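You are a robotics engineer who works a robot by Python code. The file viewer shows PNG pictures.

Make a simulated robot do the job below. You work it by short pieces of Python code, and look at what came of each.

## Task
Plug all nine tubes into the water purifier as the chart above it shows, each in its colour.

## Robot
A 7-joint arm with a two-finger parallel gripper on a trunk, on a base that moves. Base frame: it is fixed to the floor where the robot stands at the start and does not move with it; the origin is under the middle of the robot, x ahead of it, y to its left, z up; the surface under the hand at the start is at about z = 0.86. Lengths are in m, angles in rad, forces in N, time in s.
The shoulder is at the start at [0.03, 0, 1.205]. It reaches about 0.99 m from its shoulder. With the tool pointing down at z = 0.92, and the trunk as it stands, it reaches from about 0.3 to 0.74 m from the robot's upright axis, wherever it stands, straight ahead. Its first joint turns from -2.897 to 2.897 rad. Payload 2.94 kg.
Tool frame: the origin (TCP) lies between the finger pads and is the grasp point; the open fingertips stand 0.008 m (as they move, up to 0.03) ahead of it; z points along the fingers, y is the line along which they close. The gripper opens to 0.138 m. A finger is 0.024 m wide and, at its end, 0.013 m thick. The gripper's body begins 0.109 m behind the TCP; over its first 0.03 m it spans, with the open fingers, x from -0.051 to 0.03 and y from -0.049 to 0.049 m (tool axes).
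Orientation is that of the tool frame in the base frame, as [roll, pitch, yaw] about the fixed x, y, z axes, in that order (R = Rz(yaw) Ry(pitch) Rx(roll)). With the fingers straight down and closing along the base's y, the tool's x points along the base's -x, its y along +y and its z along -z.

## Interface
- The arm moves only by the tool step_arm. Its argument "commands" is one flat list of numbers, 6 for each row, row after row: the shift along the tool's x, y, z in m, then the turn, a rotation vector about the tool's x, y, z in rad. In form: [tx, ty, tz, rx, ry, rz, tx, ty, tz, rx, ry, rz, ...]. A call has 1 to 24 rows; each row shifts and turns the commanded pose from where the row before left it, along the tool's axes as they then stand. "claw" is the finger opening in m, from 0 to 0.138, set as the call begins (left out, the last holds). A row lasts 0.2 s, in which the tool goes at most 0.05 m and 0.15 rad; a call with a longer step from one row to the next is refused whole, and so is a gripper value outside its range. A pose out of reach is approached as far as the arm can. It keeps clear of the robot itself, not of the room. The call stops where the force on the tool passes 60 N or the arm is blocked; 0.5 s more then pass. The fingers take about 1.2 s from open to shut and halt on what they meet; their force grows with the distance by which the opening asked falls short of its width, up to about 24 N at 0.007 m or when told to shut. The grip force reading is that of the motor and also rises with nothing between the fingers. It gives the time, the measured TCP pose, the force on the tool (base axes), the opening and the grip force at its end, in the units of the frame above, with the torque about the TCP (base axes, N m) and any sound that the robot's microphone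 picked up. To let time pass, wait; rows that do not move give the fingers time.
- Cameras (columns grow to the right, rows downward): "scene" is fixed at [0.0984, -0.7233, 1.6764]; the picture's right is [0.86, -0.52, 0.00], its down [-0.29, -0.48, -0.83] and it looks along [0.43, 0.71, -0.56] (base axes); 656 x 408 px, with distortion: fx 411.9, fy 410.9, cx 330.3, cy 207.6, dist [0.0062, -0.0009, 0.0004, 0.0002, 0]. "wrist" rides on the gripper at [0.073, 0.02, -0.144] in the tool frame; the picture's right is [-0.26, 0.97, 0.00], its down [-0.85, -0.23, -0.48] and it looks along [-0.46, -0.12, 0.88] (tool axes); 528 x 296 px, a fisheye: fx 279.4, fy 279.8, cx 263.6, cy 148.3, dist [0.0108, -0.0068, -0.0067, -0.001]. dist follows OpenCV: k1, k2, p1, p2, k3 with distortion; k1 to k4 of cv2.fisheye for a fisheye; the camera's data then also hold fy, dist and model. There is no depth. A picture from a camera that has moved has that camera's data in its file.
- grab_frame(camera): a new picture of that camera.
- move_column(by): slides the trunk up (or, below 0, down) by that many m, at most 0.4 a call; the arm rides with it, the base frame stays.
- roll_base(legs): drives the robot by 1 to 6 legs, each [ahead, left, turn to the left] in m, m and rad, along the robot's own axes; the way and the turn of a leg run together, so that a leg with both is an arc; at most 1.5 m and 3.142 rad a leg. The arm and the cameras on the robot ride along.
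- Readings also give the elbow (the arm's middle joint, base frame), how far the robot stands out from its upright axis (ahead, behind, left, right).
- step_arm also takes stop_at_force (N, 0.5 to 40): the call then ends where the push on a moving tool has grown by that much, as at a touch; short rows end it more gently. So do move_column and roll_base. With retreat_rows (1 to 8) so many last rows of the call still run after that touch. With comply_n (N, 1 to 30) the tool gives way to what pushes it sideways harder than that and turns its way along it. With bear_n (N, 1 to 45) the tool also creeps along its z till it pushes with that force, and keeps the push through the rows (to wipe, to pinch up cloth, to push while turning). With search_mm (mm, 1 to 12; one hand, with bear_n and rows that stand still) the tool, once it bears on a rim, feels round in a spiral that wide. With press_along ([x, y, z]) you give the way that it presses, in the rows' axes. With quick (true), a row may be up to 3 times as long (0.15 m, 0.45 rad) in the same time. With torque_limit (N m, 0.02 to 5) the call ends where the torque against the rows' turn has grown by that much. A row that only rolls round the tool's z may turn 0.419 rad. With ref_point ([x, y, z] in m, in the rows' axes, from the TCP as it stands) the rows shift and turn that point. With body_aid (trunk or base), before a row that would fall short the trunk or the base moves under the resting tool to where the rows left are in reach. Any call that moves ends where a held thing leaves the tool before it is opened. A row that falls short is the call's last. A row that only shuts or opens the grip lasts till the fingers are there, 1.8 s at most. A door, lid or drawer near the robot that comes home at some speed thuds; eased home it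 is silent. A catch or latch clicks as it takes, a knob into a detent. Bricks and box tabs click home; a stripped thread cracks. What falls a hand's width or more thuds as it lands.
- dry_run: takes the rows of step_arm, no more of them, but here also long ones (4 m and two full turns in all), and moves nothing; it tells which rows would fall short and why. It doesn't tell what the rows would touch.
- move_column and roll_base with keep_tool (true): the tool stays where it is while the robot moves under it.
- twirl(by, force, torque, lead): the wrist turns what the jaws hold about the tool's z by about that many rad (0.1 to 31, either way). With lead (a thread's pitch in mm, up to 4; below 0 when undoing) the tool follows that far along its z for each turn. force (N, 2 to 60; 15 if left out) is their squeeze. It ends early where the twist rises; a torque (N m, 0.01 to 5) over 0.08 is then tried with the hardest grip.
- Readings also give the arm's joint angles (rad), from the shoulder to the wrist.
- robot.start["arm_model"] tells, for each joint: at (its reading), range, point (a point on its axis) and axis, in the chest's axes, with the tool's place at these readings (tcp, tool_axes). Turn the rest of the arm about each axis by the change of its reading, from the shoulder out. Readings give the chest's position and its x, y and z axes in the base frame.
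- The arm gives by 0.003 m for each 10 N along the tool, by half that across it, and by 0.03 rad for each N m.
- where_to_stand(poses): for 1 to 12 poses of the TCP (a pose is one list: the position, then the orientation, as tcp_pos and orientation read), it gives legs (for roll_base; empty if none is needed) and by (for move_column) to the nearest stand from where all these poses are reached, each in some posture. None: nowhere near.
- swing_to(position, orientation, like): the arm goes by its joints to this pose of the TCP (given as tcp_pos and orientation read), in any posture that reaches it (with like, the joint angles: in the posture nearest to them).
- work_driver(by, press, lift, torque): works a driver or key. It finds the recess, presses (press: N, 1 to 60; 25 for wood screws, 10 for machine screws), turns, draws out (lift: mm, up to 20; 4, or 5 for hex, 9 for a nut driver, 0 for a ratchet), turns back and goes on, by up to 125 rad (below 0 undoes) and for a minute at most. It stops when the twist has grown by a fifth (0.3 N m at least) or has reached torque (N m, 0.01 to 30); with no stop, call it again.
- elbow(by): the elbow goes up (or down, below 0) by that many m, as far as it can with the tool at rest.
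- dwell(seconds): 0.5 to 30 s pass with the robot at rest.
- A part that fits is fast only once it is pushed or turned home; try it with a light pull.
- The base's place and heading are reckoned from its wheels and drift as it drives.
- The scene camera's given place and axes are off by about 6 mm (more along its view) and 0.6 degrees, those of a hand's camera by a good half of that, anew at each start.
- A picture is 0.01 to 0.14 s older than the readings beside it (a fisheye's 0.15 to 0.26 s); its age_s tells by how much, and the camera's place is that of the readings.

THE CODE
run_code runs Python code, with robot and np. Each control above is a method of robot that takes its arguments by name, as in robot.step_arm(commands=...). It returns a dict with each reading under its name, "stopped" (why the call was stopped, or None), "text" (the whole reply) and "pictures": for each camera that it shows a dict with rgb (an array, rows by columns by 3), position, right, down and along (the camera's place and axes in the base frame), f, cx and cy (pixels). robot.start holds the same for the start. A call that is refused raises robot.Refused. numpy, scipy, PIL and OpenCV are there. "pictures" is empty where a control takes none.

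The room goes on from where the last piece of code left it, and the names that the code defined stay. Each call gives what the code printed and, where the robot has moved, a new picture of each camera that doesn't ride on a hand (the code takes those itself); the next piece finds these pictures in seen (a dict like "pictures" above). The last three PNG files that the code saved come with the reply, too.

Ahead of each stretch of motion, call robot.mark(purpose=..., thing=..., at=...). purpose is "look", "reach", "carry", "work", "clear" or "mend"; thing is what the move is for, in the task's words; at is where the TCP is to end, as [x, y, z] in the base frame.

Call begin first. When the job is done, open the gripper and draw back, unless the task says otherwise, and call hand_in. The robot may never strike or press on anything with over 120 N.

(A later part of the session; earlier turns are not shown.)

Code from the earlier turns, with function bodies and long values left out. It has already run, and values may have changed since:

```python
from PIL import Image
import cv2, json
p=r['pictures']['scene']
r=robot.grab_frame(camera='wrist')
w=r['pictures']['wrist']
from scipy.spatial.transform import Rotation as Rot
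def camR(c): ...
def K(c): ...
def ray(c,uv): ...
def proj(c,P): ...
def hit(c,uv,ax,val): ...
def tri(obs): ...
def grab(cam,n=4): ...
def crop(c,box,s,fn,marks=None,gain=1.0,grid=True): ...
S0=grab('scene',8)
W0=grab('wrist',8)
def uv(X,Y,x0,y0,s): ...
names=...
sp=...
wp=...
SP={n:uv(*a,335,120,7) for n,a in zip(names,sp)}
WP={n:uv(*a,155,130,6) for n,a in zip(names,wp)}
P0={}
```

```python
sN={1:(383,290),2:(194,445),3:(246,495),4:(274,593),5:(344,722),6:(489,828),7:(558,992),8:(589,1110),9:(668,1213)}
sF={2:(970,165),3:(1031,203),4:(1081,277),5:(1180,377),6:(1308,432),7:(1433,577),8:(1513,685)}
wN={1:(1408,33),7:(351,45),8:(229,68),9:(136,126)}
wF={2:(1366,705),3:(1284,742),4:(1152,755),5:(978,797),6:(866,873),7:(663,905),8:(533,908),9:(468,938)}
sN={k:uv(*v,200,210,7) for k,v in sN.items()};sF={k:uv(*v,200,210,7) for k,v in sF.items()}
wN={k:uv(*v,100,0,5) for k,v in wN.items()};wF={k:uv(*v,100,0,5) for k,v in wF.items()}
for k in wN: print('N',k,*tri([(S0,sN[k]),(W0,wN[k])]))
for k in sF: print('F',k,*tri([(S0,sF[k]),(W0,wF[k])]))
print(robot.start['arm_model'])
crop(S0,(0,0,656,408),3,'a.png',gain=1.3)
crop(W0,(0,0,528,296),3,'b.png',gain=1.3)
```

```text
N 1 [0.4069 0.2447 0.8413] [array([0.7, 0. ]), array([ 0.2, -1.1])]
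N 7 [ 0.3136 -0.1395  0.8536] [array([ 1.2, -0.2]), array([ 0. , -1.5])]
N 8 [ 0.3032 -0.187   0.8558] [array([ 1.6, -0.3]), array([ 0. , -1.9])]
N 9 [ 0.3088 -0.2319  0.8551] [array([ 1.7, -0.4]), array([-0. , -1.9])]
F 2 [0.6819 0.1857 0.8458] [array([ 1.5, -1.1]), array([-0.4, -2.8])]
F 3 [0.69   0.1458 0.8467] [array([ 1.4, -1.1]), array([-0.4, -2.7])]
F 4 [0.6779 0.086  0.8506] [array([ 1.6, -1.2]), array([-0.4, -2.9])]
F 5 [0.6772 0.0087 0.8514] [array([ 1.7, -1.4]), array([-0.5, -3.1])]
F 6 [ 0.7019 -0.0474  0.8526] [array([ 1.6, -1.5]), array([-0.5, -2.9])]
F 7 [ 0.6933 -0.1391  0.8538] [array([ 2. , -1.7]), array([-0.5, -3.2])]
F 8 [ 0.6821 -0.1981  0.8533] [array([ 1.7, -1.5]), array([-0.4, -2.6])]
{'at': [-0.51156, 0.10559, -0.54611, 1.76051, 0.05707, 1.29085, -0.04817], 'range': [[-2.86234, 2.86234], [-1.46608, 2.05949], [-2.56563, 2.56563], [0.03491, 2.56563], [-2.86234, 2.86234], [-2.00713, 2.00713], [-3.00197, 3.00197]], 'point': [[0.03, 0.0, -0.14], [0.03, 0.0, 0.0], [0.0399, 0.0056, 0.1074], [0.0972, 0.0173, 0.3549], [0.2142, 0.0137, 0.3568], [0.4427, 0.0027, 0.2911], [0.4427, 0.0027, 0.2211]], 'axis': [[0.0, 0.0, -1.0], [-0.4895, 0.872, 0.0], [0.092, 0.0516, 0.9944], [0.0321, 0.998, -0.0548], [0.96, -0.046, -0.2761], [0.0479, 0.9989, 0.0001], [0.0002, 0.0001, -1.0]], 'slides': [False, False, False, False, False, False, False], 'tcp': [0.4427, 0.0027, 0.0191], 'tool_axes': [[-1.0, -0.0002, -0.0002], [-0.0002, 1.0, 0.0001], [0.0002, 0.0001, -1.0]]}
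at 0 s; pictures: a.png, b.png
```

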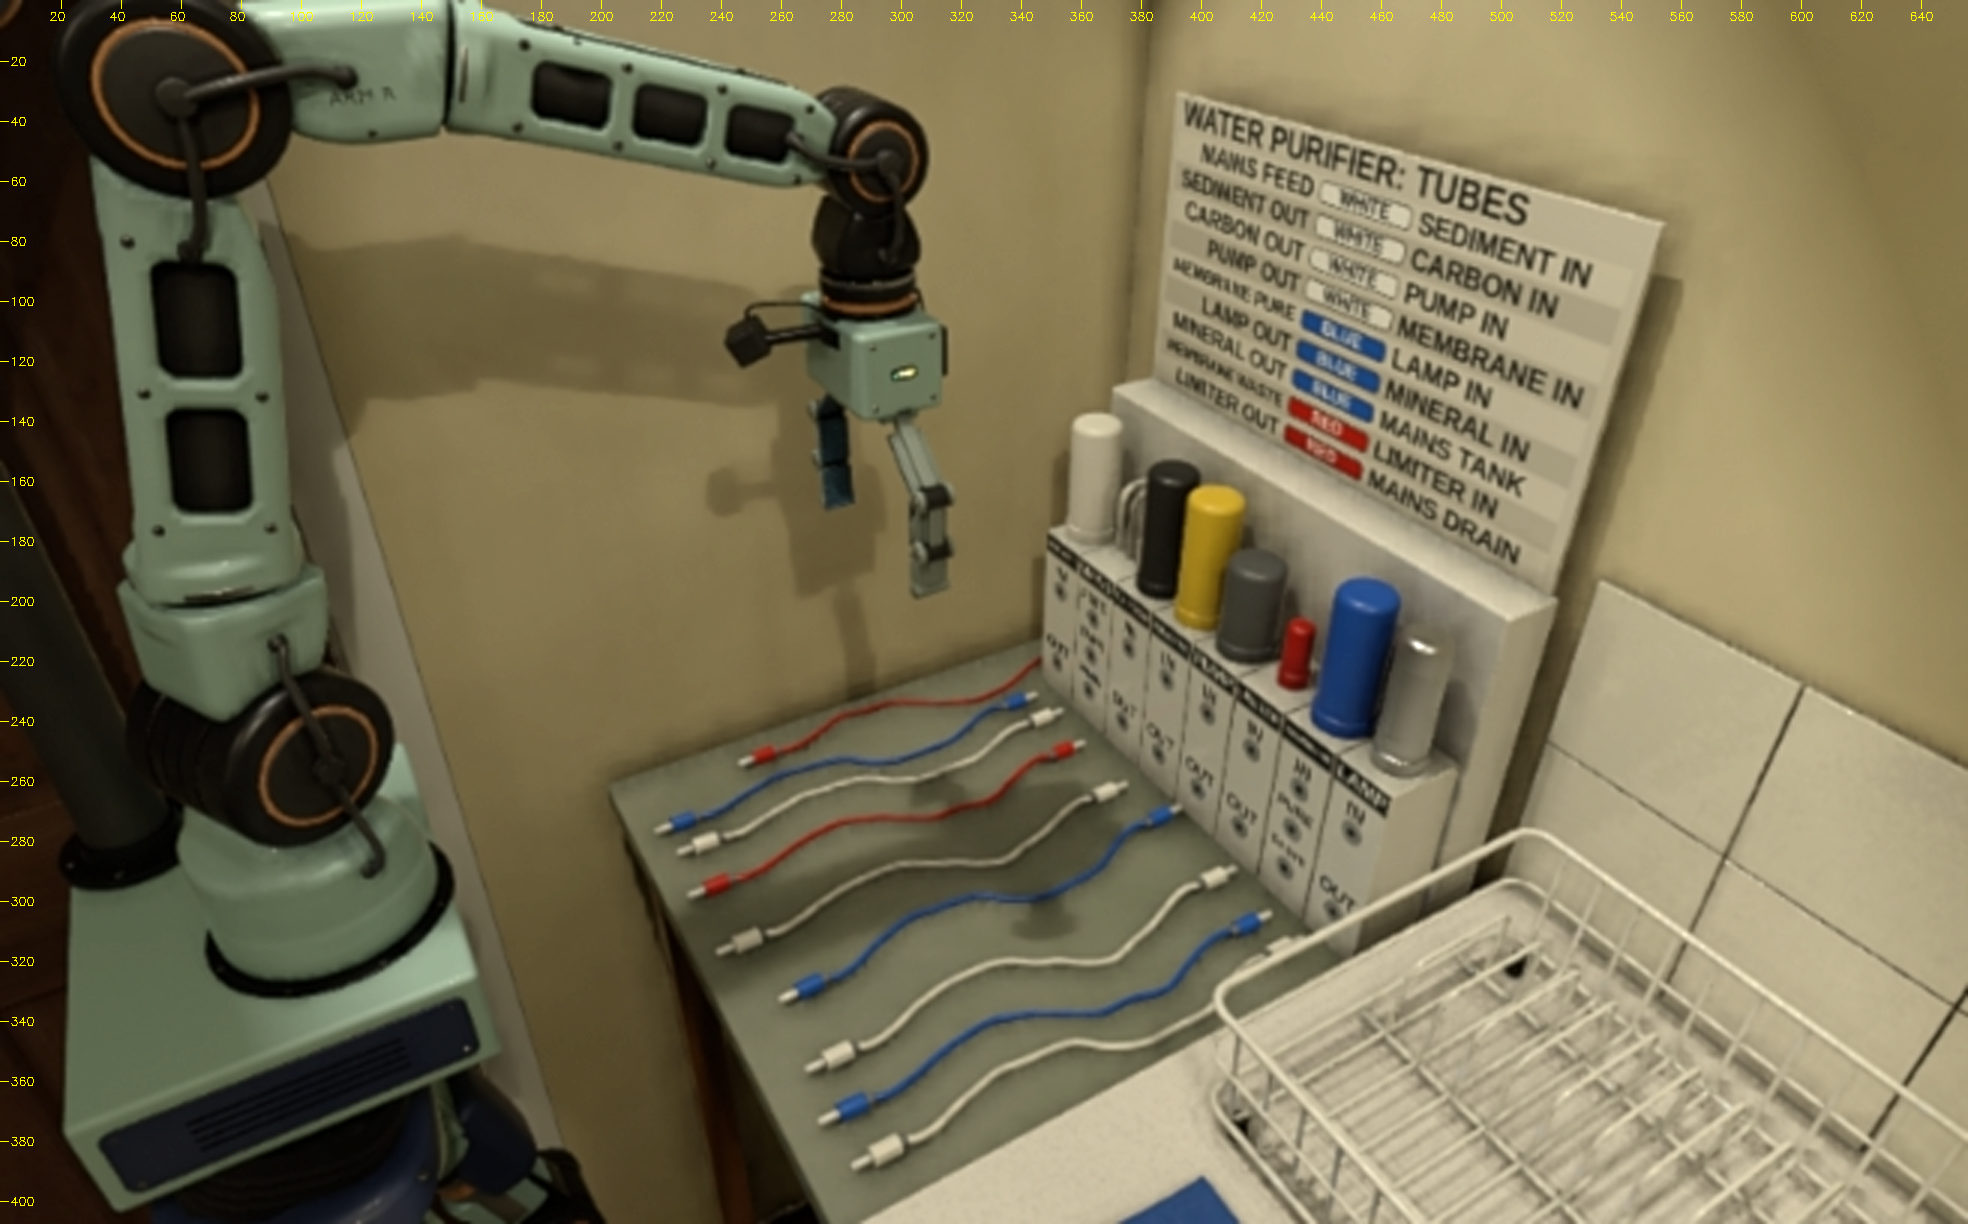

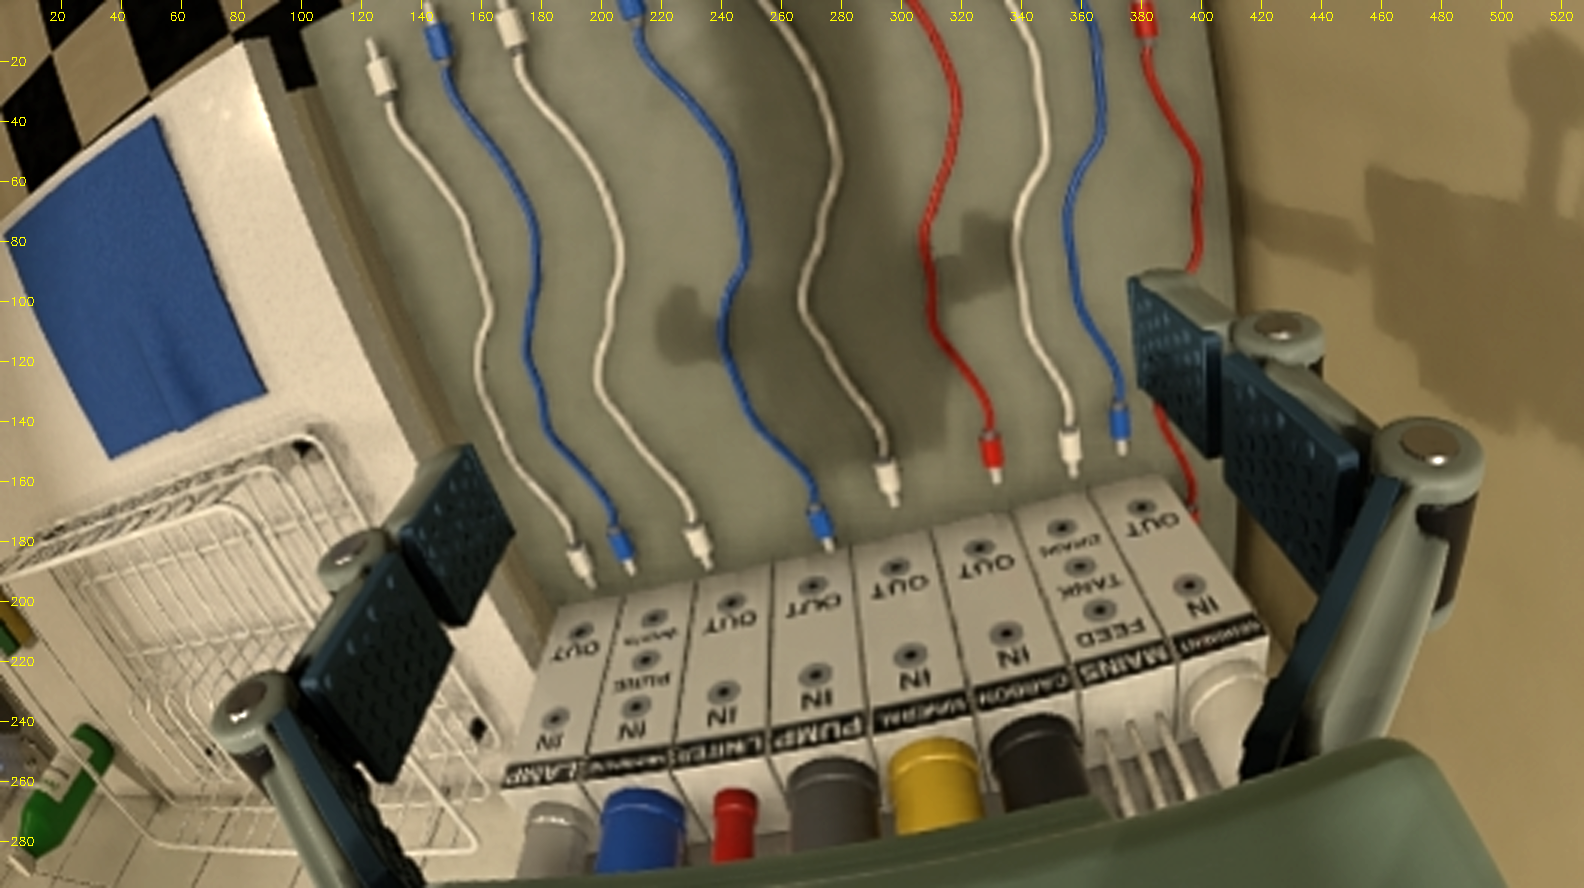

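```python
import time
from scipy.optimize import least_squares
def Rof(o): return Rot.from_euler('xyz',o).as_matrix()
st=robot.start
Rt=Rof(st['orientation']); MP=Rt.T@(W0['position']-np.array(st['tcp_pos'])); MR=Rt.T@camR(W0)
print(MP,MR)
COL={'SED':0,'FEED':1,'TANK':1,'DRAIN':1,'CARB':2,'MIN':3,'PUMP':4,'LIM':5,'MEM':6,'PURE':6,'WASTE':6,'LAMP':7}
def lev(n): return 2 if (n.endswith('_IN') or n=='FEED') else (1 if n in('TANK','PURE') else 0)
def portpos(g,n):
    x,y,z,yaw,dy,dz=g; s=(3.5-COL[n.split('_')[0]])*dy
    return np.array([x-np.sin(yaw)*s,y+np.cos(yaw)*s,z+lev(n)*dz])
def adj(c,d):
    c=dict(c); R=camR(c); c['position']=c['position']+R@d[:3]; R=R@Rot.from_rotvec(d[3:6]).as_matrix()
    c['right'],c['down'],c['along']=R.T; return c
pairs=[(sN[k],wN[k]) for k in wN]+[(sF[k],wF[k]) for k in sF]
def res(p):
    S=adj(S0,p[:6]);W=adj(W0,p[6:12]);g=p[12:18];zp=p[18];r=[]
    PP=np.array([portpos(g,n) for n in names])
    r+=list(((proj(S,PP)-np.array([SP[n] for n in names]))/.3).ravel())+list(((proj(W,PP)-np.array([WP[n] for n in names]))/.3).ravel())
    for a,b in pairs: r+=list((proj(S,hit(W,b,2,zp))[0]-a)/.5)
    r+=list(p[:3]/[.004,.004,.008])+list(p[3:6]/.007)+list(p[6:9]/.003)+list(p[9:12]/.005)
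    return np.array(r)
p=np.r_[np.zeros(12),.732,-.03,.884,0,.0615,.047,.852]
o=least_squares(res,p,x_scale=1e-3);p=o.x;print(p,np.sqrt(np.mean(o.fun**2)));print(np.sqrt(np.diag(np.linalg.inv(o.jac.T@o.jac))))
S=adj(S0,p[:6]);W=adj(W0,p[6:12]);zp=p[18];G=p[12:18]
for k in sN: print(k,hit(S,sN[k],2,zp)[0], hit(W,wF[k],2,zp)[0] if k in wF else hit(W,uv(1495,875,100,0,5),2,zp)[0])
zt=zp-.008
print('wall edge',hit(S,[(203,262),(280,236),(345,214)],2,zt),hit(W,[(402,5),(410,80),(411,185)],2,zt))
print('front edge',hit(S,[(203,263),(240,340),(272,400)],2,zt))
def line3(ca,a,cb,b):
    da=ray(ca,a);n=np.cross(da[0],da[1]);db=ray(cb,b)
    return np.array([cb['position']+d*((ca['position']-cb['position'])@n)/(d@n) for d in db])
print('counter edge',line3(S,[(301,399.5),(404,343.5)],W,[(82,14),(110,95),(140,155),(175,218)]))
print('cloth corner',tri([(S,(400,392)),(W,(88.5,130.5))]))
print('rack foot',tri([(S,(413,375)),(W,(100,149))]),tri([(S,(504.5,322)),(W,(159,242.5))]))
print('rack far rim corner',tri([(S,(509,277)),(W,(158,281))]))
```

```text
[ 0.0725  0.0183 -0.1455] [[-0.2602 -0.8482 -0.4614]
 [ 0.9656 -0.23   -0.1217]
 [-0.0029 -0.4772  0.8788]]
[ 0.0004 -0.0022 -0.0016  0.0078  0.0026 -0.0055 -0.0004 -0.0009  0.0008 -0.     -0.0018  0.0004  0.7305 -0.031   0.895   0.0008  0.0606  0.0457  0.8643] 0.441261045670869
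[0.0033 0.0031 0.0075 0.0021 0.0031 0.0032 0.0029 0.0027 0.0027 0.0029 0.0028 0.0034 0.0048 0.0033 0.0054 0.004  0.0006 0.0005 0.0056]
1 [0.4067 0.2324 0.8643] [0.7851 0.2385 0.8643]
2 [0.3023 0.1792 0.8643] [0.6766 0.1785 0.8643]
3 [0.3104 0.1404 0.8643] [0.6847 0.1402 0.8643]
4 [0.3008 0.0834 0.8643] [0.6755 0.0826 0.8643]
5 [0.2997 0.0085 0.8643] [0.6758 0.0071 0.8643]
6 [ 0.3255 -0.0636  0.8643] [ 0.7004 -0.0479  0.8643]
7 [ 0.3171 -0.1385  0.8643] [ 0.6937 -0.1385  0.8643]
8 [ 0.3066 -0.1843  0.8643] [ 0.6807 -0.196   0.8643]
9 [ 0.3119 -0.2297  0.8643] [ 0.689  -0.2321  0.8643]
wall edge [[0.2583 0.2719 0.8563]
 [0.5108 0.2704 0.8563]
 [0.7616 0.2693 0.8563]] [[0.4102 0.2804 0.8563]
 [0.5634 0.2781 0.8563]
 [0.8355 0.2777 0.8563]]
front edge [[ 0.257   0.2674  0.8563]
 [ 0.2514 -0.0547  0.8563]
 [ 0.2542 -0.2355  0.8563]]
counter edge [[ 0.2573 -0.2921  0.9034]
 [ 0.4243 -0.2946  0.9079]
 [ 0.5614 -0.2927  0.9046]
 [ 0.737  -0.2922  0.9037]]
cloth corner (array([ 0.4738, -0.3829,  0.9089]), [array([ 0.4, -0.2]), array([-0. , -0.5])])
rack foot (array([ 0.5174, -0.3705,  0.9171]), [array([ 0.5, -0.3]), array([-0.1, -0.6])]) (array([ 0.8   , -0.3699,  0.9115]), [array([ 0.2, -0.2]), array([-0.1, -0.4])])
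rack far rim corner (array([ 0.8083, -0.341 ,  1.0292]), [array([ 0.2, -0.3]), array([-0.1, -0.4])])
at 0 s; pictures: none, as the robot has not moved
```

```python
from scipy.interpolate import CubicSpline, PchipInterpolator
TIP=0.030; TH=np.radians(30)
state=dict(robot.start)
def upd(r):
    global state
    state=r; return r
def pose(): return np.array(state['tcp_pos'],float),Rof(state['orientation'])
def Rg(psi,th=TH,lean=0.):
    d=np.array([np.cos(psi),np.sin(psi),0]);z=np.array([0,0,1.])
    zt=d*np.sin(th)-z*np.cos(th);yt=np.cross(z,d);R=np.stack([np.cross(yt,zt),yt,zt],1)
    return Rot.from_rotvec(d*lean).as_matrix()@R
def Fnow():
    p,R=pose(); return p+TIP*R[:,2]
def rows_from(poses,p=None,R=None):
    if p is None: p,R=pose()
    out=[]
    for q,Q in poses:
        out.append(np.r_[R.T@(q-p),Rot.from_matrix(R.T@Q).as_rotvec()]);p,R=q,Q
    return np.array(out)
def line(F1,R1,n,ease=True):
    p,R=pose();F0=p+TIP*R[:,2];rv=Rot.from_matrix(R1@R.T).as_rotvec();out=[]
    for i in range(1,n+1):
        s=i/n
        if ease: s=0.5*s+0.5*(3*s*s-2*s**3)
        Q=Rot.from_rotvec(rv*s).as_matrix()@R;out.append((F0+(np.array(F1)-F0)*s-TIP*Q[:,2],Q))
    return out
def brief(r):
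    print('t',r['t'],'stop:',r['stopped'],'| F',Fnow(),'o',r['orientation'],'f',r['contact_force'],'tq',r['wrist_torque'],'open',r['opening'],r['grip_force'],'\n  q',r['joint angles'],'elbow',r['elbow'],'chest',r['chest position'])
    known=('t:','tcp_pos','orientation','contact_force','wrist_torque','opening','grip_force','joint angles','elbow','trunk travel','robot x','stands out','chest')
    ex=[l for l in r['text'].split('\n') if not l.startswith(known)]
    if ex: print('  TEXT',ex)
F5=np.array([0.6758,0.0071,0.8643]);R=Rg(0)
rw=rows_from(line(F5-0.055*R[:,2],R,12))
print(np.abs(rw).max(0))
d=robot.dry_run(commands=rw.ravel().tolist());print(d)
```

```text
[0.0148 0.0005 0.0337 0.0002 0.0543 0.    ]
{'stopped': None, 'text': 'every row is in reach', 'every row is in reach': '', 'pictures': {}}
at 0 s; pictures: scene
```

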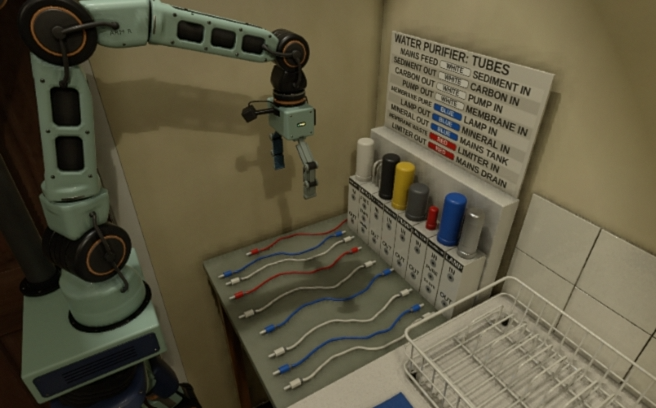

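```python
VIEWS=[]
def wview(n=3):
    c=grab('wrist',n); c['tcp'],c['Rt']=pose(); c['opening']=state['opening']; VIEWS.append(c); return c
W0['tcp']=np.array(st['tcp_pos']);W0['Rt']=Rof(st['orientation']);VIEWS.append(W0)
def run(poses,**kw):
    rw=rows_from(poses); r=upd(robot.step_arm(commands=rw.ravel().tolist(),**kw)); brief(r); return r
tgt=F5-0.055*R[:,2]
robot.mark(purpose='reach',thing='white tube, far plug',at=(F5-TIP*R[:,2]).tolist())
r=run(line(tgt,R,12),claw=0.034); print(tgt)
c=wview()
print(c['Rt'].T@(c['position']-c['tcp']),c['Rt'].T@camR(c))
crop(c,(0,0,528,296),3,'a.png',marks=proj(c,[portpos(G,n) for n in names]+[F5]),gain=1.2)
S1=grab('scene',4); crop(S1,(280,150,440,310),6,'b.png',gain=1.3)
```

```text
t 3.0 stop: None | F [0.6488 0.005  0.9117] o [-3.141, 0.528, 3.14] f [1.1, 0.6, 0.5] tq [-0.01, 0.0, -0.01] open 0.0344 0.1 
  q [-0.026, 0.703, -0.017, 1.904, 0.522, 0.007, -0.504] elbow [0.29, 0.0083, 1.4566] chest [0.0002, -0.0, 1.2042]
  TEXT ["joints allow a turn about the tool's z of: [4.363, -5.76]"]
[0.6483 0.0071 0.9119]
[ 0.0707  0.0194 -0.145 ] [[-0.2615 -0.8487 -0.4596]
 [ 0.9652 -0.2313 -0.1219]
 [-0.003  -0.4754  0.8797]]
at 3 s; pictures: scene, a.png, b.png
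```

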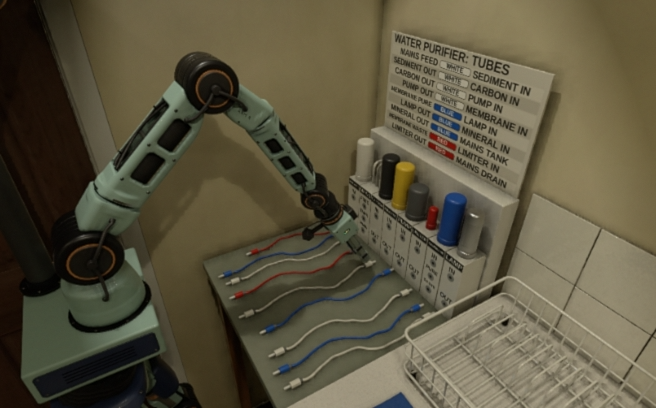

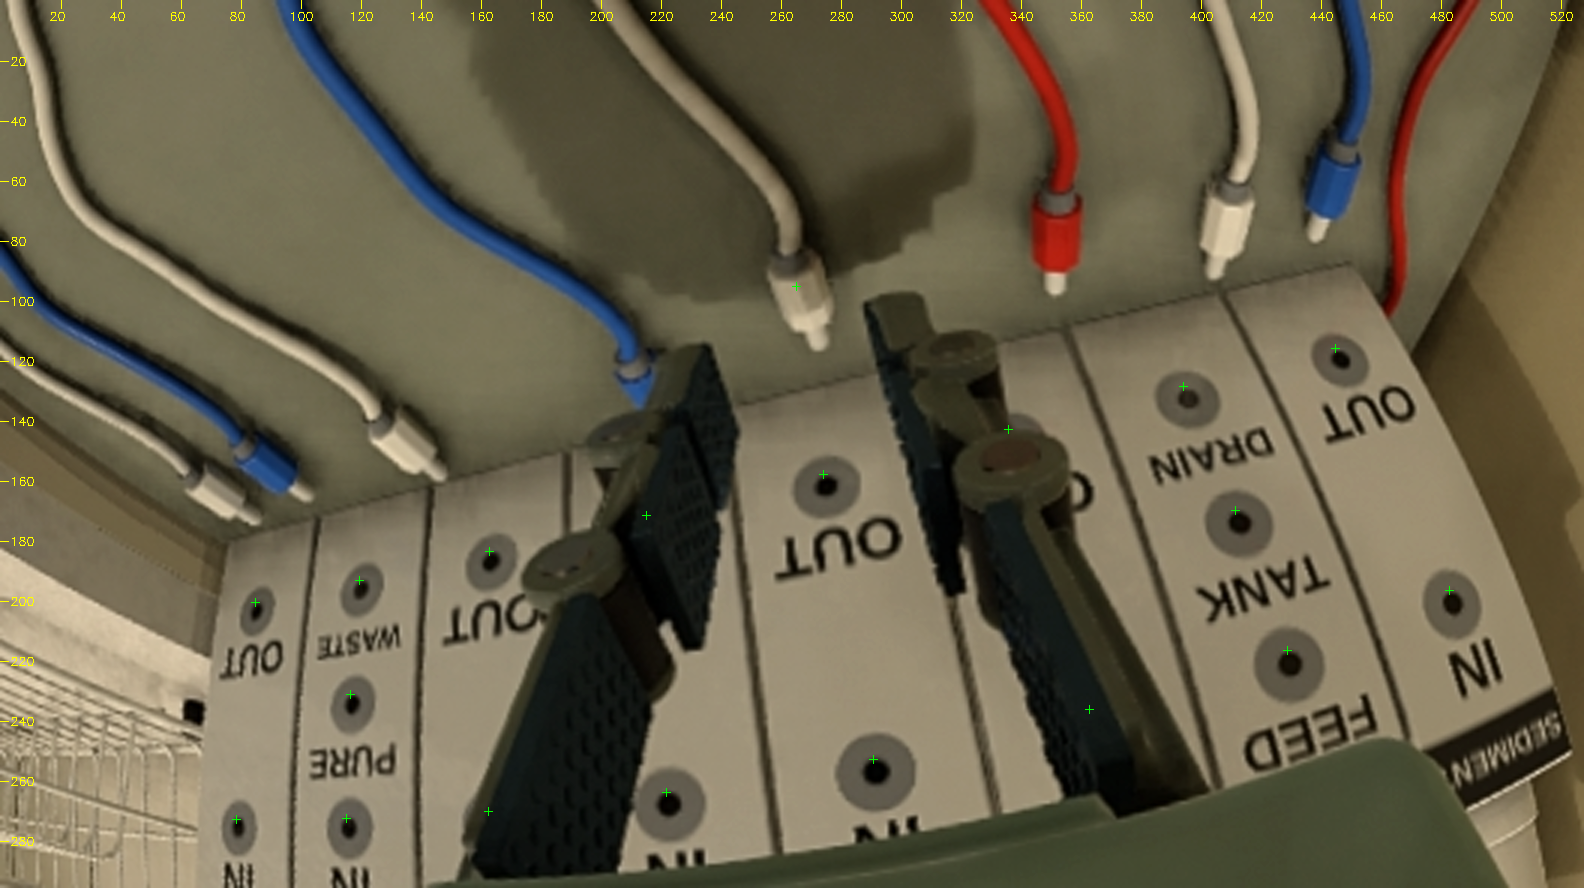

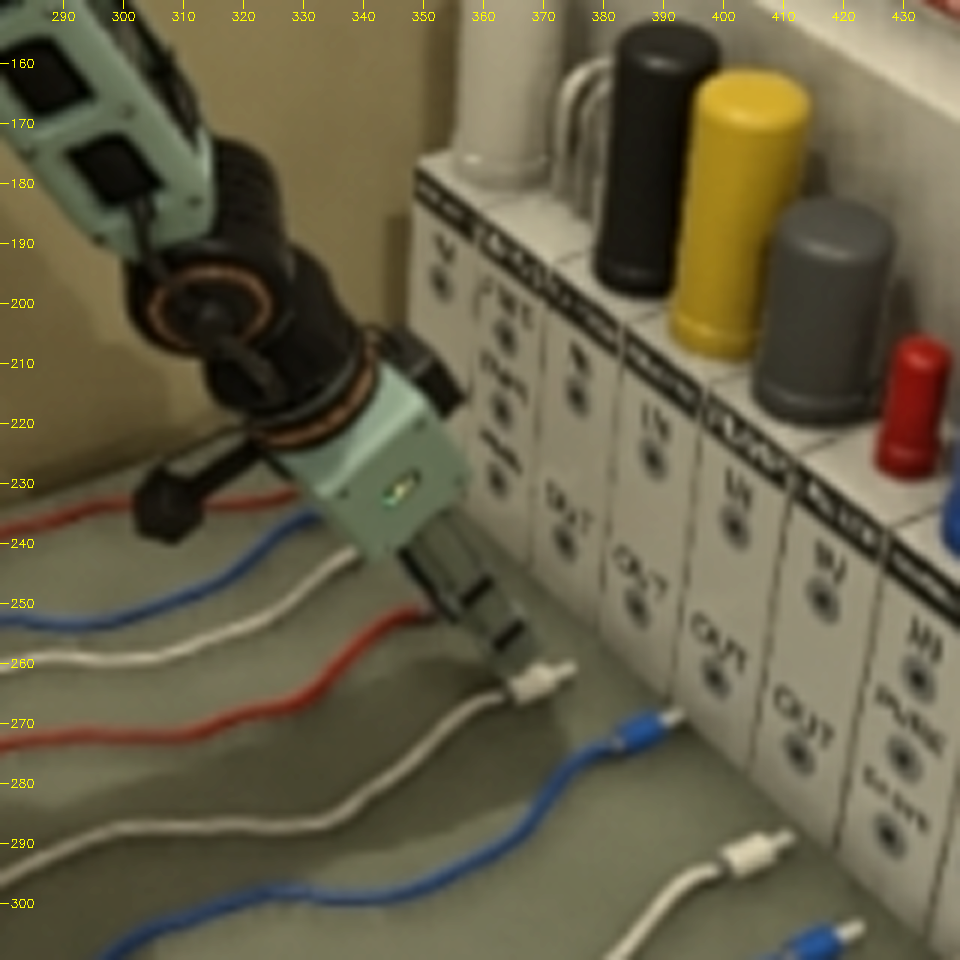

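```python
def blob(c,p,rad,rs=6):
    g=c['rgb'].astype(float).mean(2);H,Wd=g.shape
    u,v=int(round(p[0])),int(round(p[1]))
    if u<rs+5 or v<rs+5 or u>Wd-rs-6 or v>H-rs-6: return None
    gs=cv2.GaussianBlur(g,(0,0),max(rad*.5,.6))
    sub=gs[v-rs:v+rs+1,u-rs:u+rs+1];j,i=np.unravel_index(sub.argmin(),sub.shape);q=np.array([u-rs+i,v-rs+j],float)
    yy,xx=np.mgrid[:H,:Wd]
    for it in range(5):
        d=np.hypot(xx-q[0],yy-q[1]);ring=g[(d>rad*1.35)&(d<rad*1.35+1.3)]
        bg=np.percentile(ring,20);w=np.clip(bg-g,0,None)*(d<rad*1.45)
        if w.sum()<1: return None
        q=np.array([(w*xx).sum(),(w*yy).sum()])/w.sum()
    return q,bg,g[int(round(q[1])),int(round(q[0]))],ring.std()
def detect(c,cam,rs=6,verbose=True):
    out={}
    for n in names:
        P=portpos(G,n);dist=np.linalg.norm(P-cam['position']);b=blob(c,proj(cam,P)[0],.0036*c['f']/dist,rs)
        if b is None: continue
        ok=b[2]<.55*b[1] and b[1]>45 and b[3]<.2*b[1]
        if verbose: print(n,b[0],np.round(b[1:],1),ok)
        if ok: out[n]=b[0]
    return out
c=VIEWS[1]; c['ports']=detect(c,c)
r=robot.grab_frame(camera='wrist');print(r['text'],r['pictures']['wrist']['position'],c['position'])
am=robot.start['arm_model']
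def FK(q,chest):
    T=np.eye(4)
    for a,p_,ax,qq in zip(am['at'],am['point'],am['axis'],q):
        Rr=Rot.from_rotvec(np.array(ax)/np.linalg.norm(ax)*(qq-a)).as_matrix();M=np.eye(4);M[:3,:3]=Rr;M[:3,3]=np.array(p_)-Rr@p_;T=T@M
    return T[:3,:3]@am['tcp']+T[:3,3]+chest,T[:3,:3]@np.array(am['tool_axes']).T
print(FK(state['joint angles'],state['chest position']),pose())
crop(c,(200,60,380,180),8,'a.png',gain=1.6)
```

```text
SED_IN [483.8635 200.7   ] [73.  12.   0.9] True
SED_OUT [446.4396 119.5176] [68.9  6.7  1.7] True
FEED [429.5739 220.9291] [69.3 12.7  1. ] True
TANK [412.8306 173.8396] [68.  11.   1.1] True
DRAIN [395.7675 132.6073] [69.1 28.   2.8] True
CARB_IN [351.8672 246.0867] [ 9.9  9.7 42.6] False
CARB_OUT [327.2461 128.8162] [17.3  5.   8.8] False
MIN_IN [291.567  256.8244] [72.7  3.3  1.1] True
MIN_OUT [275.0219 161.608 ] [69.7  5.3  1.6] True
PUMP_IN [222.5182 267.666 ] [75.   5.7  1.2] True
PUMP_OUT [207.4572 176.4432] [ 6.7  2.7 12.6] False
LIM_IN [169.3599 284.9666] [ 9.3 13.3  2.7] False
LIM_OUT [163.2467 186.808 ] [70.7  6.3  2.4] True
MEM_IN [115.8675 275.6195] [77.3  3.3  1.2] True
PURE [117.0279 234.3369] [75.   3.3  2. ] True
WASTE [119.9389 196.0602] [72.9 12.   1.8] True
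LAMP_IN [ 78.985  275.3862] [79.7  5.   1.5] True
LAMP_OUT [ 85.0578 203.2458] [66.7  3.   3.5] True
taken [0.4996 0.0247 1.0272] [0.4996 0.0247 1.0272]
(array([0.6339, 0.0058, 0.938 ]), array([[-0.8636,  0.0009,  0.5042],
       [ 0.0014,  1.    ,  0.0006],
       [-0.5042,  0.0012, -0.8636]])) (array([0.6337, 0.005 , 0.9376]), array([[-0.8638,  0.0019,  0.5038],
       [ 0.0014,  1.    , -0.0014],
       [-0.5038, -0.0005, -0.8638]]))
at 3 s; pictures: a.png
```

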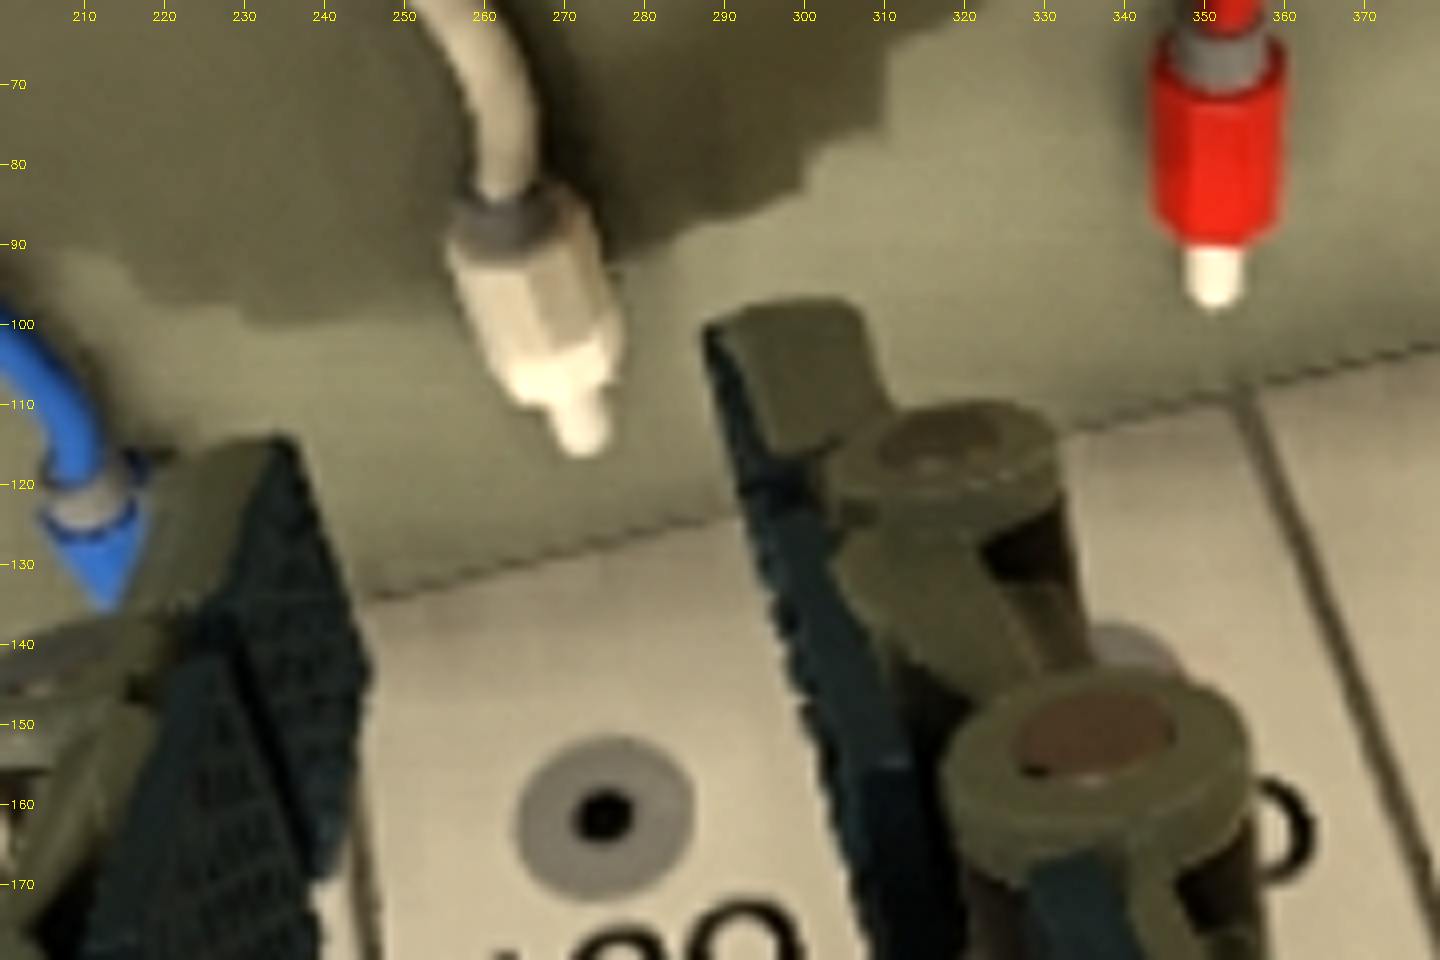

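```python
W0['ports']={}
for n in names:
    b=blob(W0,WP[n],1.9,1); W0['ports'][n]=b[0] if b is not None and np.linalg.norm(b[0]-WP[n])<.6 else WP[n]
MP0=np.array([0.0716,0.0189,-0.1452]); MR0=Rot.from_matrix(np.array([v['Rt'].T@camR(v) for v in VIEWS])).mean().as_matrix()
def toolavg(c):
    R2=camR(c)@MR0.T;Ra=Rot.from_matrix(np.array([R2,c['Rt']])).mean().as_matrix()
    return (c['tcp']+c['position']-Ra@MP0)/2,Ra
def wcam(c,m,e=np.zeros(6)):
    if 'avg' not in c: c['avg']=toolavg(c)
    t,R=c['avg'];t=t+e[:3];R=Rot.from_rotvec(e[3:]).as_matrix()@R
    o={k:c[k] for k in('f','fy','cx','cy','dist','model','rgb')};o['position']=t+R@(MP0+m[:3]);Q=R@MR0@Rot.from_rotvec(m[3:]).as_matrix()
    o['right'],o['down'],o['along']=Q.T;o['tcp']=t;o['Rt']=R;return o
VIEWS[1]['base']=[uv(380,597,200,60,8),uv(720,521,200,60,8),uv(1100,428,200,60,8),uv(1420,351,200,60,8)]
def BA(p0=None,verbose=True):
    V=[v for v in VIEWS if len(v.get('ports',{}))>=3]
    def res(p):
        S=adj(S0,p[:6]);m=p[6:12];g=p[12:18];zp=p[18];zt=p[19];r=[]
        PP={n:portpos(g,n) for n in names}
        r+=list(((proj(S,list(PP.values()))-np.array([SP[n] for n in names]))/.3).ravel())
        for i,v in enumerate(V):
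            e=p[20+6*i:26+6*i];W=wcam(v,m,e);ns=list(v['ports'])
            r+=list(((proj(W,[PP[n] for n in ns])-np.array([v['ports'][n] for n in ns]))/.2).ravel())+list(e[:3]/.0005)+list(e[3:]/.0015)
            if i==0:
                for a,b in pairs: r+=list((proj(S,hit(W,b,2,zp))[0]-a)/.5)
            if 'base' in v:
                H=hit(W,v['base'],2,zt);r+=list(((H[:,0]-g[0])*np.cos(g[3])+(H[:,1]-g[1])*np.sin(g[3]))/.0006)
        r+=list(p[:3]/[.004,.004,.008])+list(p[3:6]/.007)+list(p[6:9]/.0025)+list(p[9:12]/.004)+[(zp-zt-.007)/.001]
        return np.array(r)
    p=np.r_[np.zeros(12),G,.864,.857,np.zeros(6*len(V))]
    if p0 is not None: p[:20]=p0[:20]
    o=least_squares(res,p,x_scale=1e-3);p=o.x;sd=np.sqrt(np.diag(np.linalg.inv(o.jac.T@o.jac)))
    for i,v in enumerate(V): v['e']=p[20+6*i:26+6*i]
    if verbose: print('rms',np.sqrt(np.mean(o.fun**2)),'\nscene',p[:6],'\nmount',p[6:12],sd[6:12],'\nG',p[12:20],sd[12:20]);print(p[20:].reshape(-1,6)[-4:])
    return p
PB=BA();G=PB[12:18];MM=PB[6:12];S=adj(S0,PB[:6]);ZP=PB[18];ZT=PB[19]
W1=wcam(VIEWS[1],MM,VIEWS[1]['e'])
def intool(W,P): return (np.array(P)-W['tcp'])@W['Rt']
# finger tip corners, on the pad planes
for X,Y,sg in[(706,330,1),(288,440,-1),(372,672,-1)]:
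    d=ray(W1,uv(X,Y,200,60,8))[0]@W1['Rt'];o_=intool(W1,W1['position'])
    for x in(.012,-.012): t=(x-o_[0])/d[0];print(sg,x,o_+t*d)
print(hit(W1,[uv(582,445,200,60,8),uv(505,210,200,60,8),uv(1213,296,200,60,8),uv(1222,35,200,60,8)],2,ZP))
```

```text
rms 0.448522874634274 
scene [ 0.0003 -0.0033  0.0009  0.0088  0.0031 -0.0051] 
mount [ 0.001  -0.0006 -0.0004 -0.002  -0.0024  0.0002] [0.0021 0.0023 0.0016 0.0018 0.0017 0.0018] 
G [ 0.7292 -0.0319  0.8996 -0.0003  0.0604  0.0453  0.8685  0.8614] [0.0015 0.0024 0.0021 0.0023 0.0002 0.0002 0.0023 0.0023]
[[ 0.0001 -0.0003  0.      0.0003 -0.0004 -0.0006]
 [-0.0001  0.0003 -0.0001 -0.0007  0.0001  0.0001]]
1 0.012 [0.012  0.0182 0.026 ]
1 -0.012 [-0.012   0.0182  0.094 ]
-1 0.012 [ 0.012  -0.0172  0.0252]
-1 -0.012 [-0.012  -0.0312  0.0929]
-1 0.012 [ 0.012  -0.0072 -0.0209]
-1 -0.012 [-0.012  -0.0173  0.0284]
[[0.699  0.0065 0.8685]
 [0.6588 0.007  0.8685]
 [0.6993 0.0815 0.8685]
 [0.6581 0.0819 0.8685]]
at 3 s; pictures: none, as the robot has not moved
```

```python
U=lambda X,Y: uv(X,Y,200,60,8)
print('top rear/front',hit(W1,[U(1222,100),U(1214,243)],2,ZP+.007))
print('width',hit(W1,[U(1151,130),U(1284,130)],2,ZP+.001))
print('stem w',hit(W1,[U(1186,270),U(1243,270)],2,ZP), 'stem tip top',hit(W1,[U(1214,307)],2,ZP+.003))
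print('collar w',hit(W1,[U(1174,55),U(1268,55)],2,ZP),'collar rear top',hit(W1,[U(1220,55)],2,ZP+.005))
print('tube w',hit(W1,[U(476,170),U(538,170)],2,ZP))
print('ring',hit(W1,[U(515,822),U(695,812)],0,G[0]),'hole',hit(W1,[U(574,818),U(634,814)],0,G[0]))
PL=dict(L=.022,r=.007,sl=.014,sr=.0032,cl=.005,cr=.005)
def plug_lines(C,d,up=np.array([0,0,1.])):
    d=np.array(d,float)/np.linalg.norm(d);l=np.cross(up,d);l/=np.linalg.norm(l);u=np.cross(d,l);L=PL['L'];out=[]
    def ring(s,r,n,off): return np.array([C+d*s+r*(np.cos(a)*l+np.sin(a)*u) for a in (np.arange(n+1)+off)*2*np.pi/n])
    ro=PL['r']/np.cos(np.pi/8)
    out=[ring(-L/2,ro,8,.5),ring(L/2,ro,8,.5),ring(L/2+PL['sl'],PL['sr'],12,0),ring(-L/2-PL['cl'],PL['cr'],12,0)]
    return out
def overlay(c,box,s,fn,lines=(),marks=None,gain=1.5):
    box=[int(v) for v in box];box[0]=max(box[0],0);box[1]=max(box[1],0)
    im=crop(c,box,s,None,marks=marks,gain=gain)
    for L in lines:
        q=(proj(c,L)-box[:2]+.5)*s;cv2.polylines(im,[np.round(q*16).astype(np.int32)],False,(0,255,0),1,cv2.LINE_AA,4)
    if fn: Image.fromarray(im).save(fn)
    return im
overlay(W1,(245,50,375,125),10,'a.png',plug_lines(np.array([.6755,.0068,ZP]),[1,0,0])+plug_lines(np.array([.6755,.0817,ZP]),[1,0,0]))
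```

```text
top rear/front [[0.66   0.0795 0.8755]
 [0.6816 0.0789 0.8755]]
width [[0.6686 0.0738 0.8695]
 [0.673  0.0888 0.8695]]
stem w [[0.6936 0.0781 0.8685]
 [0.6959 0.0851 0.8685]] stem tip top [[0.6975 0.0806 0.8715]]
collar w [[0.6595 0.0767 0.8685]
 [0.6623 0.087  0.8685]] collar rear top [[0.6557 0.0799 0.8735]]
tube w [[0.6523 0.0056 0.8685]
 [0.6545 0.0114 0.8685]]
ring [[ 0.7292 -0.0125  0.8976]
 [ 0.7292  0.0089  0.9018]] hole [[ 0.7292 -0.0054  0.8989]
 [ 0.7292  0.0017  0.9002]]
at 3 s; pictures: a.png
```

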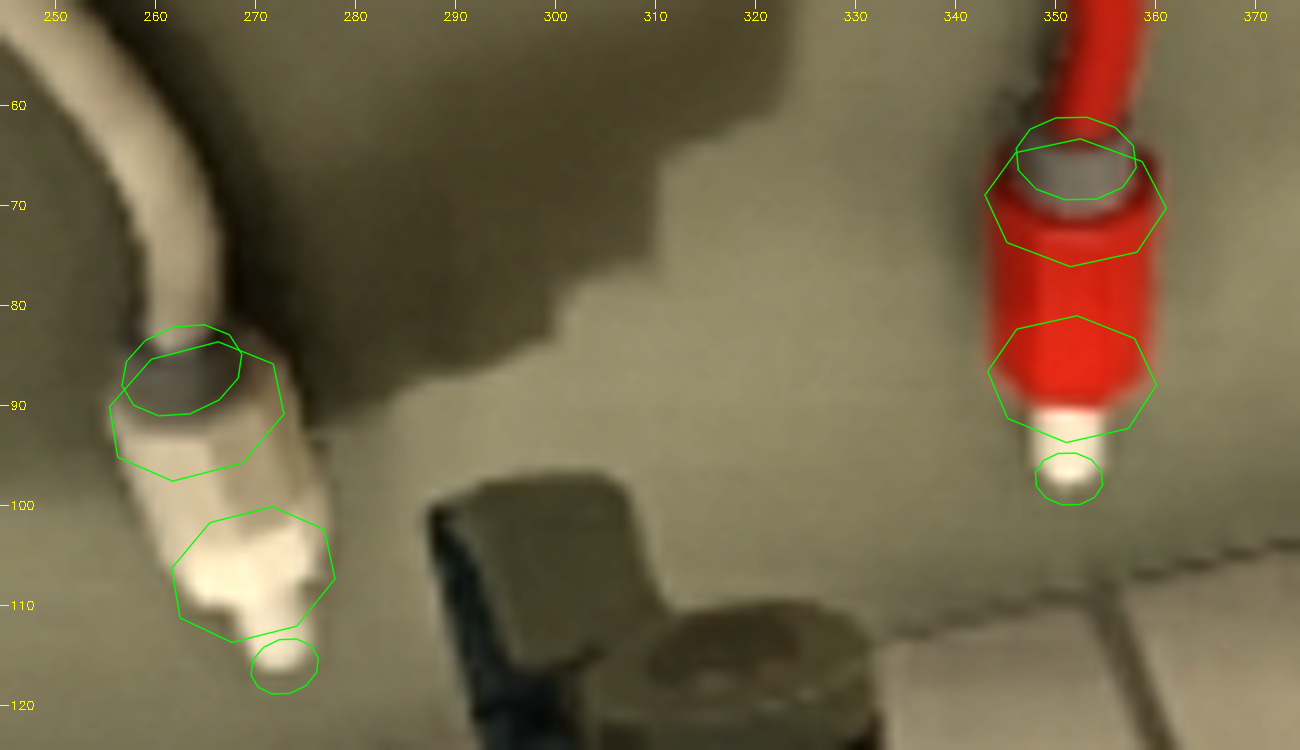

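```python
TIP=0.028; TH=np.radians(22)
def Rg(psi,th=None,lean=0.):
    if th is None: th=TH
    d=np.array([np.cos(psi),np.sin(psi),0]);z=np.array([0,0,1.])
    zt=d*np.sin(th)-z*np.cos(th);yt=np.cross(z,d);R=np.stack([np.cross(yt,zt),yt,zt],1)
    return Rot.from_rotvec(d*lean).as_matrix()@R
PL.update(sl=.015)
C5=np.array([.6712,.0063,ZP]);tgt=C5+[-.0018,0,-.001]
r=run(line(tgt,Rg(0),6),stop_at_force=4);print(tgt)
c=wview();W=wcam(c,MM);c['ports']=detect(c,W,4,False);print({n:np.round(v-proj(W,portpos(G,n))[0],1) for n,v in c['ports'].items()})
overlay(W,(200,80,340,200),8,'a.png',plug_lines(C5,[1,0,0]))
```

```text
t 5.6 stop: None | F [0.6693 0.0072 0.8676] o [3.141, 0.383, -3.141] f [-0.7, -0.1, 0.2] tq [-0.01, -0.01, 0.0] open 0.0344 0.0 
  q [-0.171, 0.88, -0.213, 1.658, 0.555, 0.267, -0.447] elbow [0.3264, 0.0393, 1.4071] chest [-0.0, 0.0001, 1.2044]
  TEXT ["joints allow a turn about the tool's z of: [4.014, -4.014]"]
[0.6694 0.0063 0.8675]
{'SED_OUT': array([1.3, 0.9]), 'TANK': array([1.3, 1.4]), 'DRAIN': array([1.3, 1.2]), 'MIN_OUT': array([0.2, 1.3]), 'LIM_OUT': array([-0.8,  1.3]), 'PURE': array([-0.8,  1.3]), 'WASTE': array([-1. ,  1.3]), 'LAMP_OUT': array([-1. ,  0.9])}
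at 6 s; pictures: scene, a.png
```

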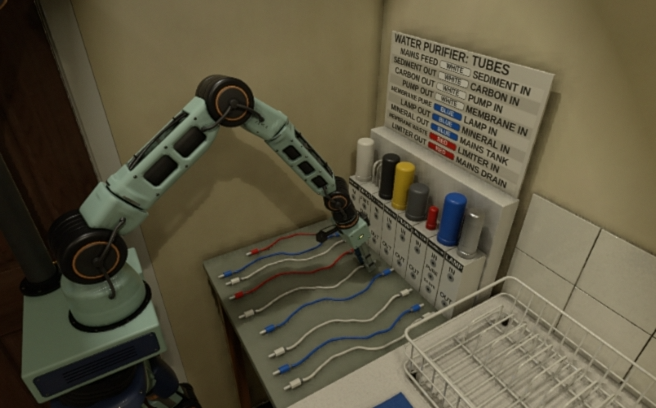

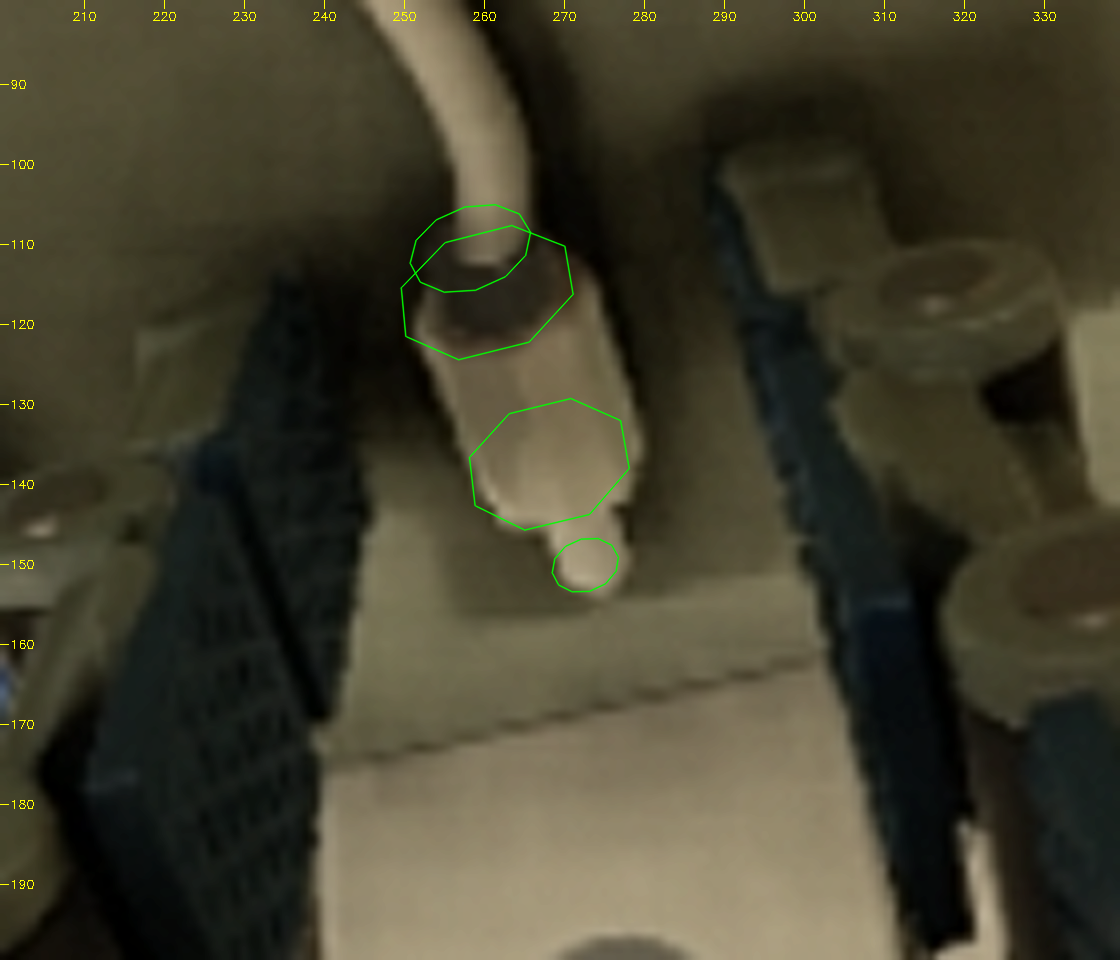

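```python
c['base']=[uv(340,770,200,80,8),uv(800,661,200,80,8)]
def reBA(verbose=True):
    global PB,G,MM,S,ZP,ZT
    PB=BA(PB,verbose);G=PB[12:18];MM=PB[6:12];S=adj(S0,PB[:6]);ZP=PB[18];ZT=PB[19]
reBA()
W1=wcam(VIEWS[1],MM,VIEWS[1]['e']);W2=wcam(c,MM,c['e'])
print('tip',tri([(W1,U(583,455)),(W2,uv(597,596,200,80,8))]))
print('rear top',tri([(W1,U(500,268)),(W2,uv(483,345,200,80,8))]))
print('F',W2['tcp']+TIP*W2['Rt'][:,2])
print(hit(W2,[uv(483,345,200,80,8),uv(535,533,200,80,8)],2,ZP+.007),hit(W2,[uv(597,596,200,80,8)],2,ZP+.002),hit(W2,[uv(425,370,200,80,8),uv(605,325,200,80,8)],2,ZP))
crop(c,(0,0,528,296),3,'a.png',gain=1.6)
```

```text
rms 0.47004398174049833 
scene [ 0.001  -0.0042  0.006   0.0092  0.0035 -0.0055] 
mount [-0.0012 -0.001  -0.0004 -0.0023 -0.0021  0.0002] [0.0019 0.0023 0.0015 0.0016 0.0016 0.0016] 
G [ 0.7295 -0.0319  0.9021 -0.0005  0.06    0.0451  0.871   0.864 ] [0.0015 0.0024 0.0018 0.0021 0.0002 0.0001 0.002  0.0019]
[[ 0.0001 -0.0003 -0.      0.0003 -0.0003 -0.0008]
 [-0.0004  0.0003  0.0005 -0.0008 -0.0001 -0.0002]
 [ 0.0003 -0.0001 -0.0006  0.0001  0.0002  0.0004]]
tip (array([0.7109, 0.0052, 0.8637]), [array([-0.,  0.]), array([ 0., -0.])])
rear top (array([0.6569, 0.0058, 0.881 ]), [array([ 0.2, -0.3]), array([-0.3,  0.4])])
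F [0.6689 0.0078 0.8668]
[[0.6595 0.0056 0.878 ]
 [0.6828 0.0041 0.878 ]] [[0.6993 0.0066 0.873 ]] [[ 0.6675 -0.0008  0.871 ]
 [ 0.6675  0.0145  0.871 ]]
at 6 s; pictures: a.png
```

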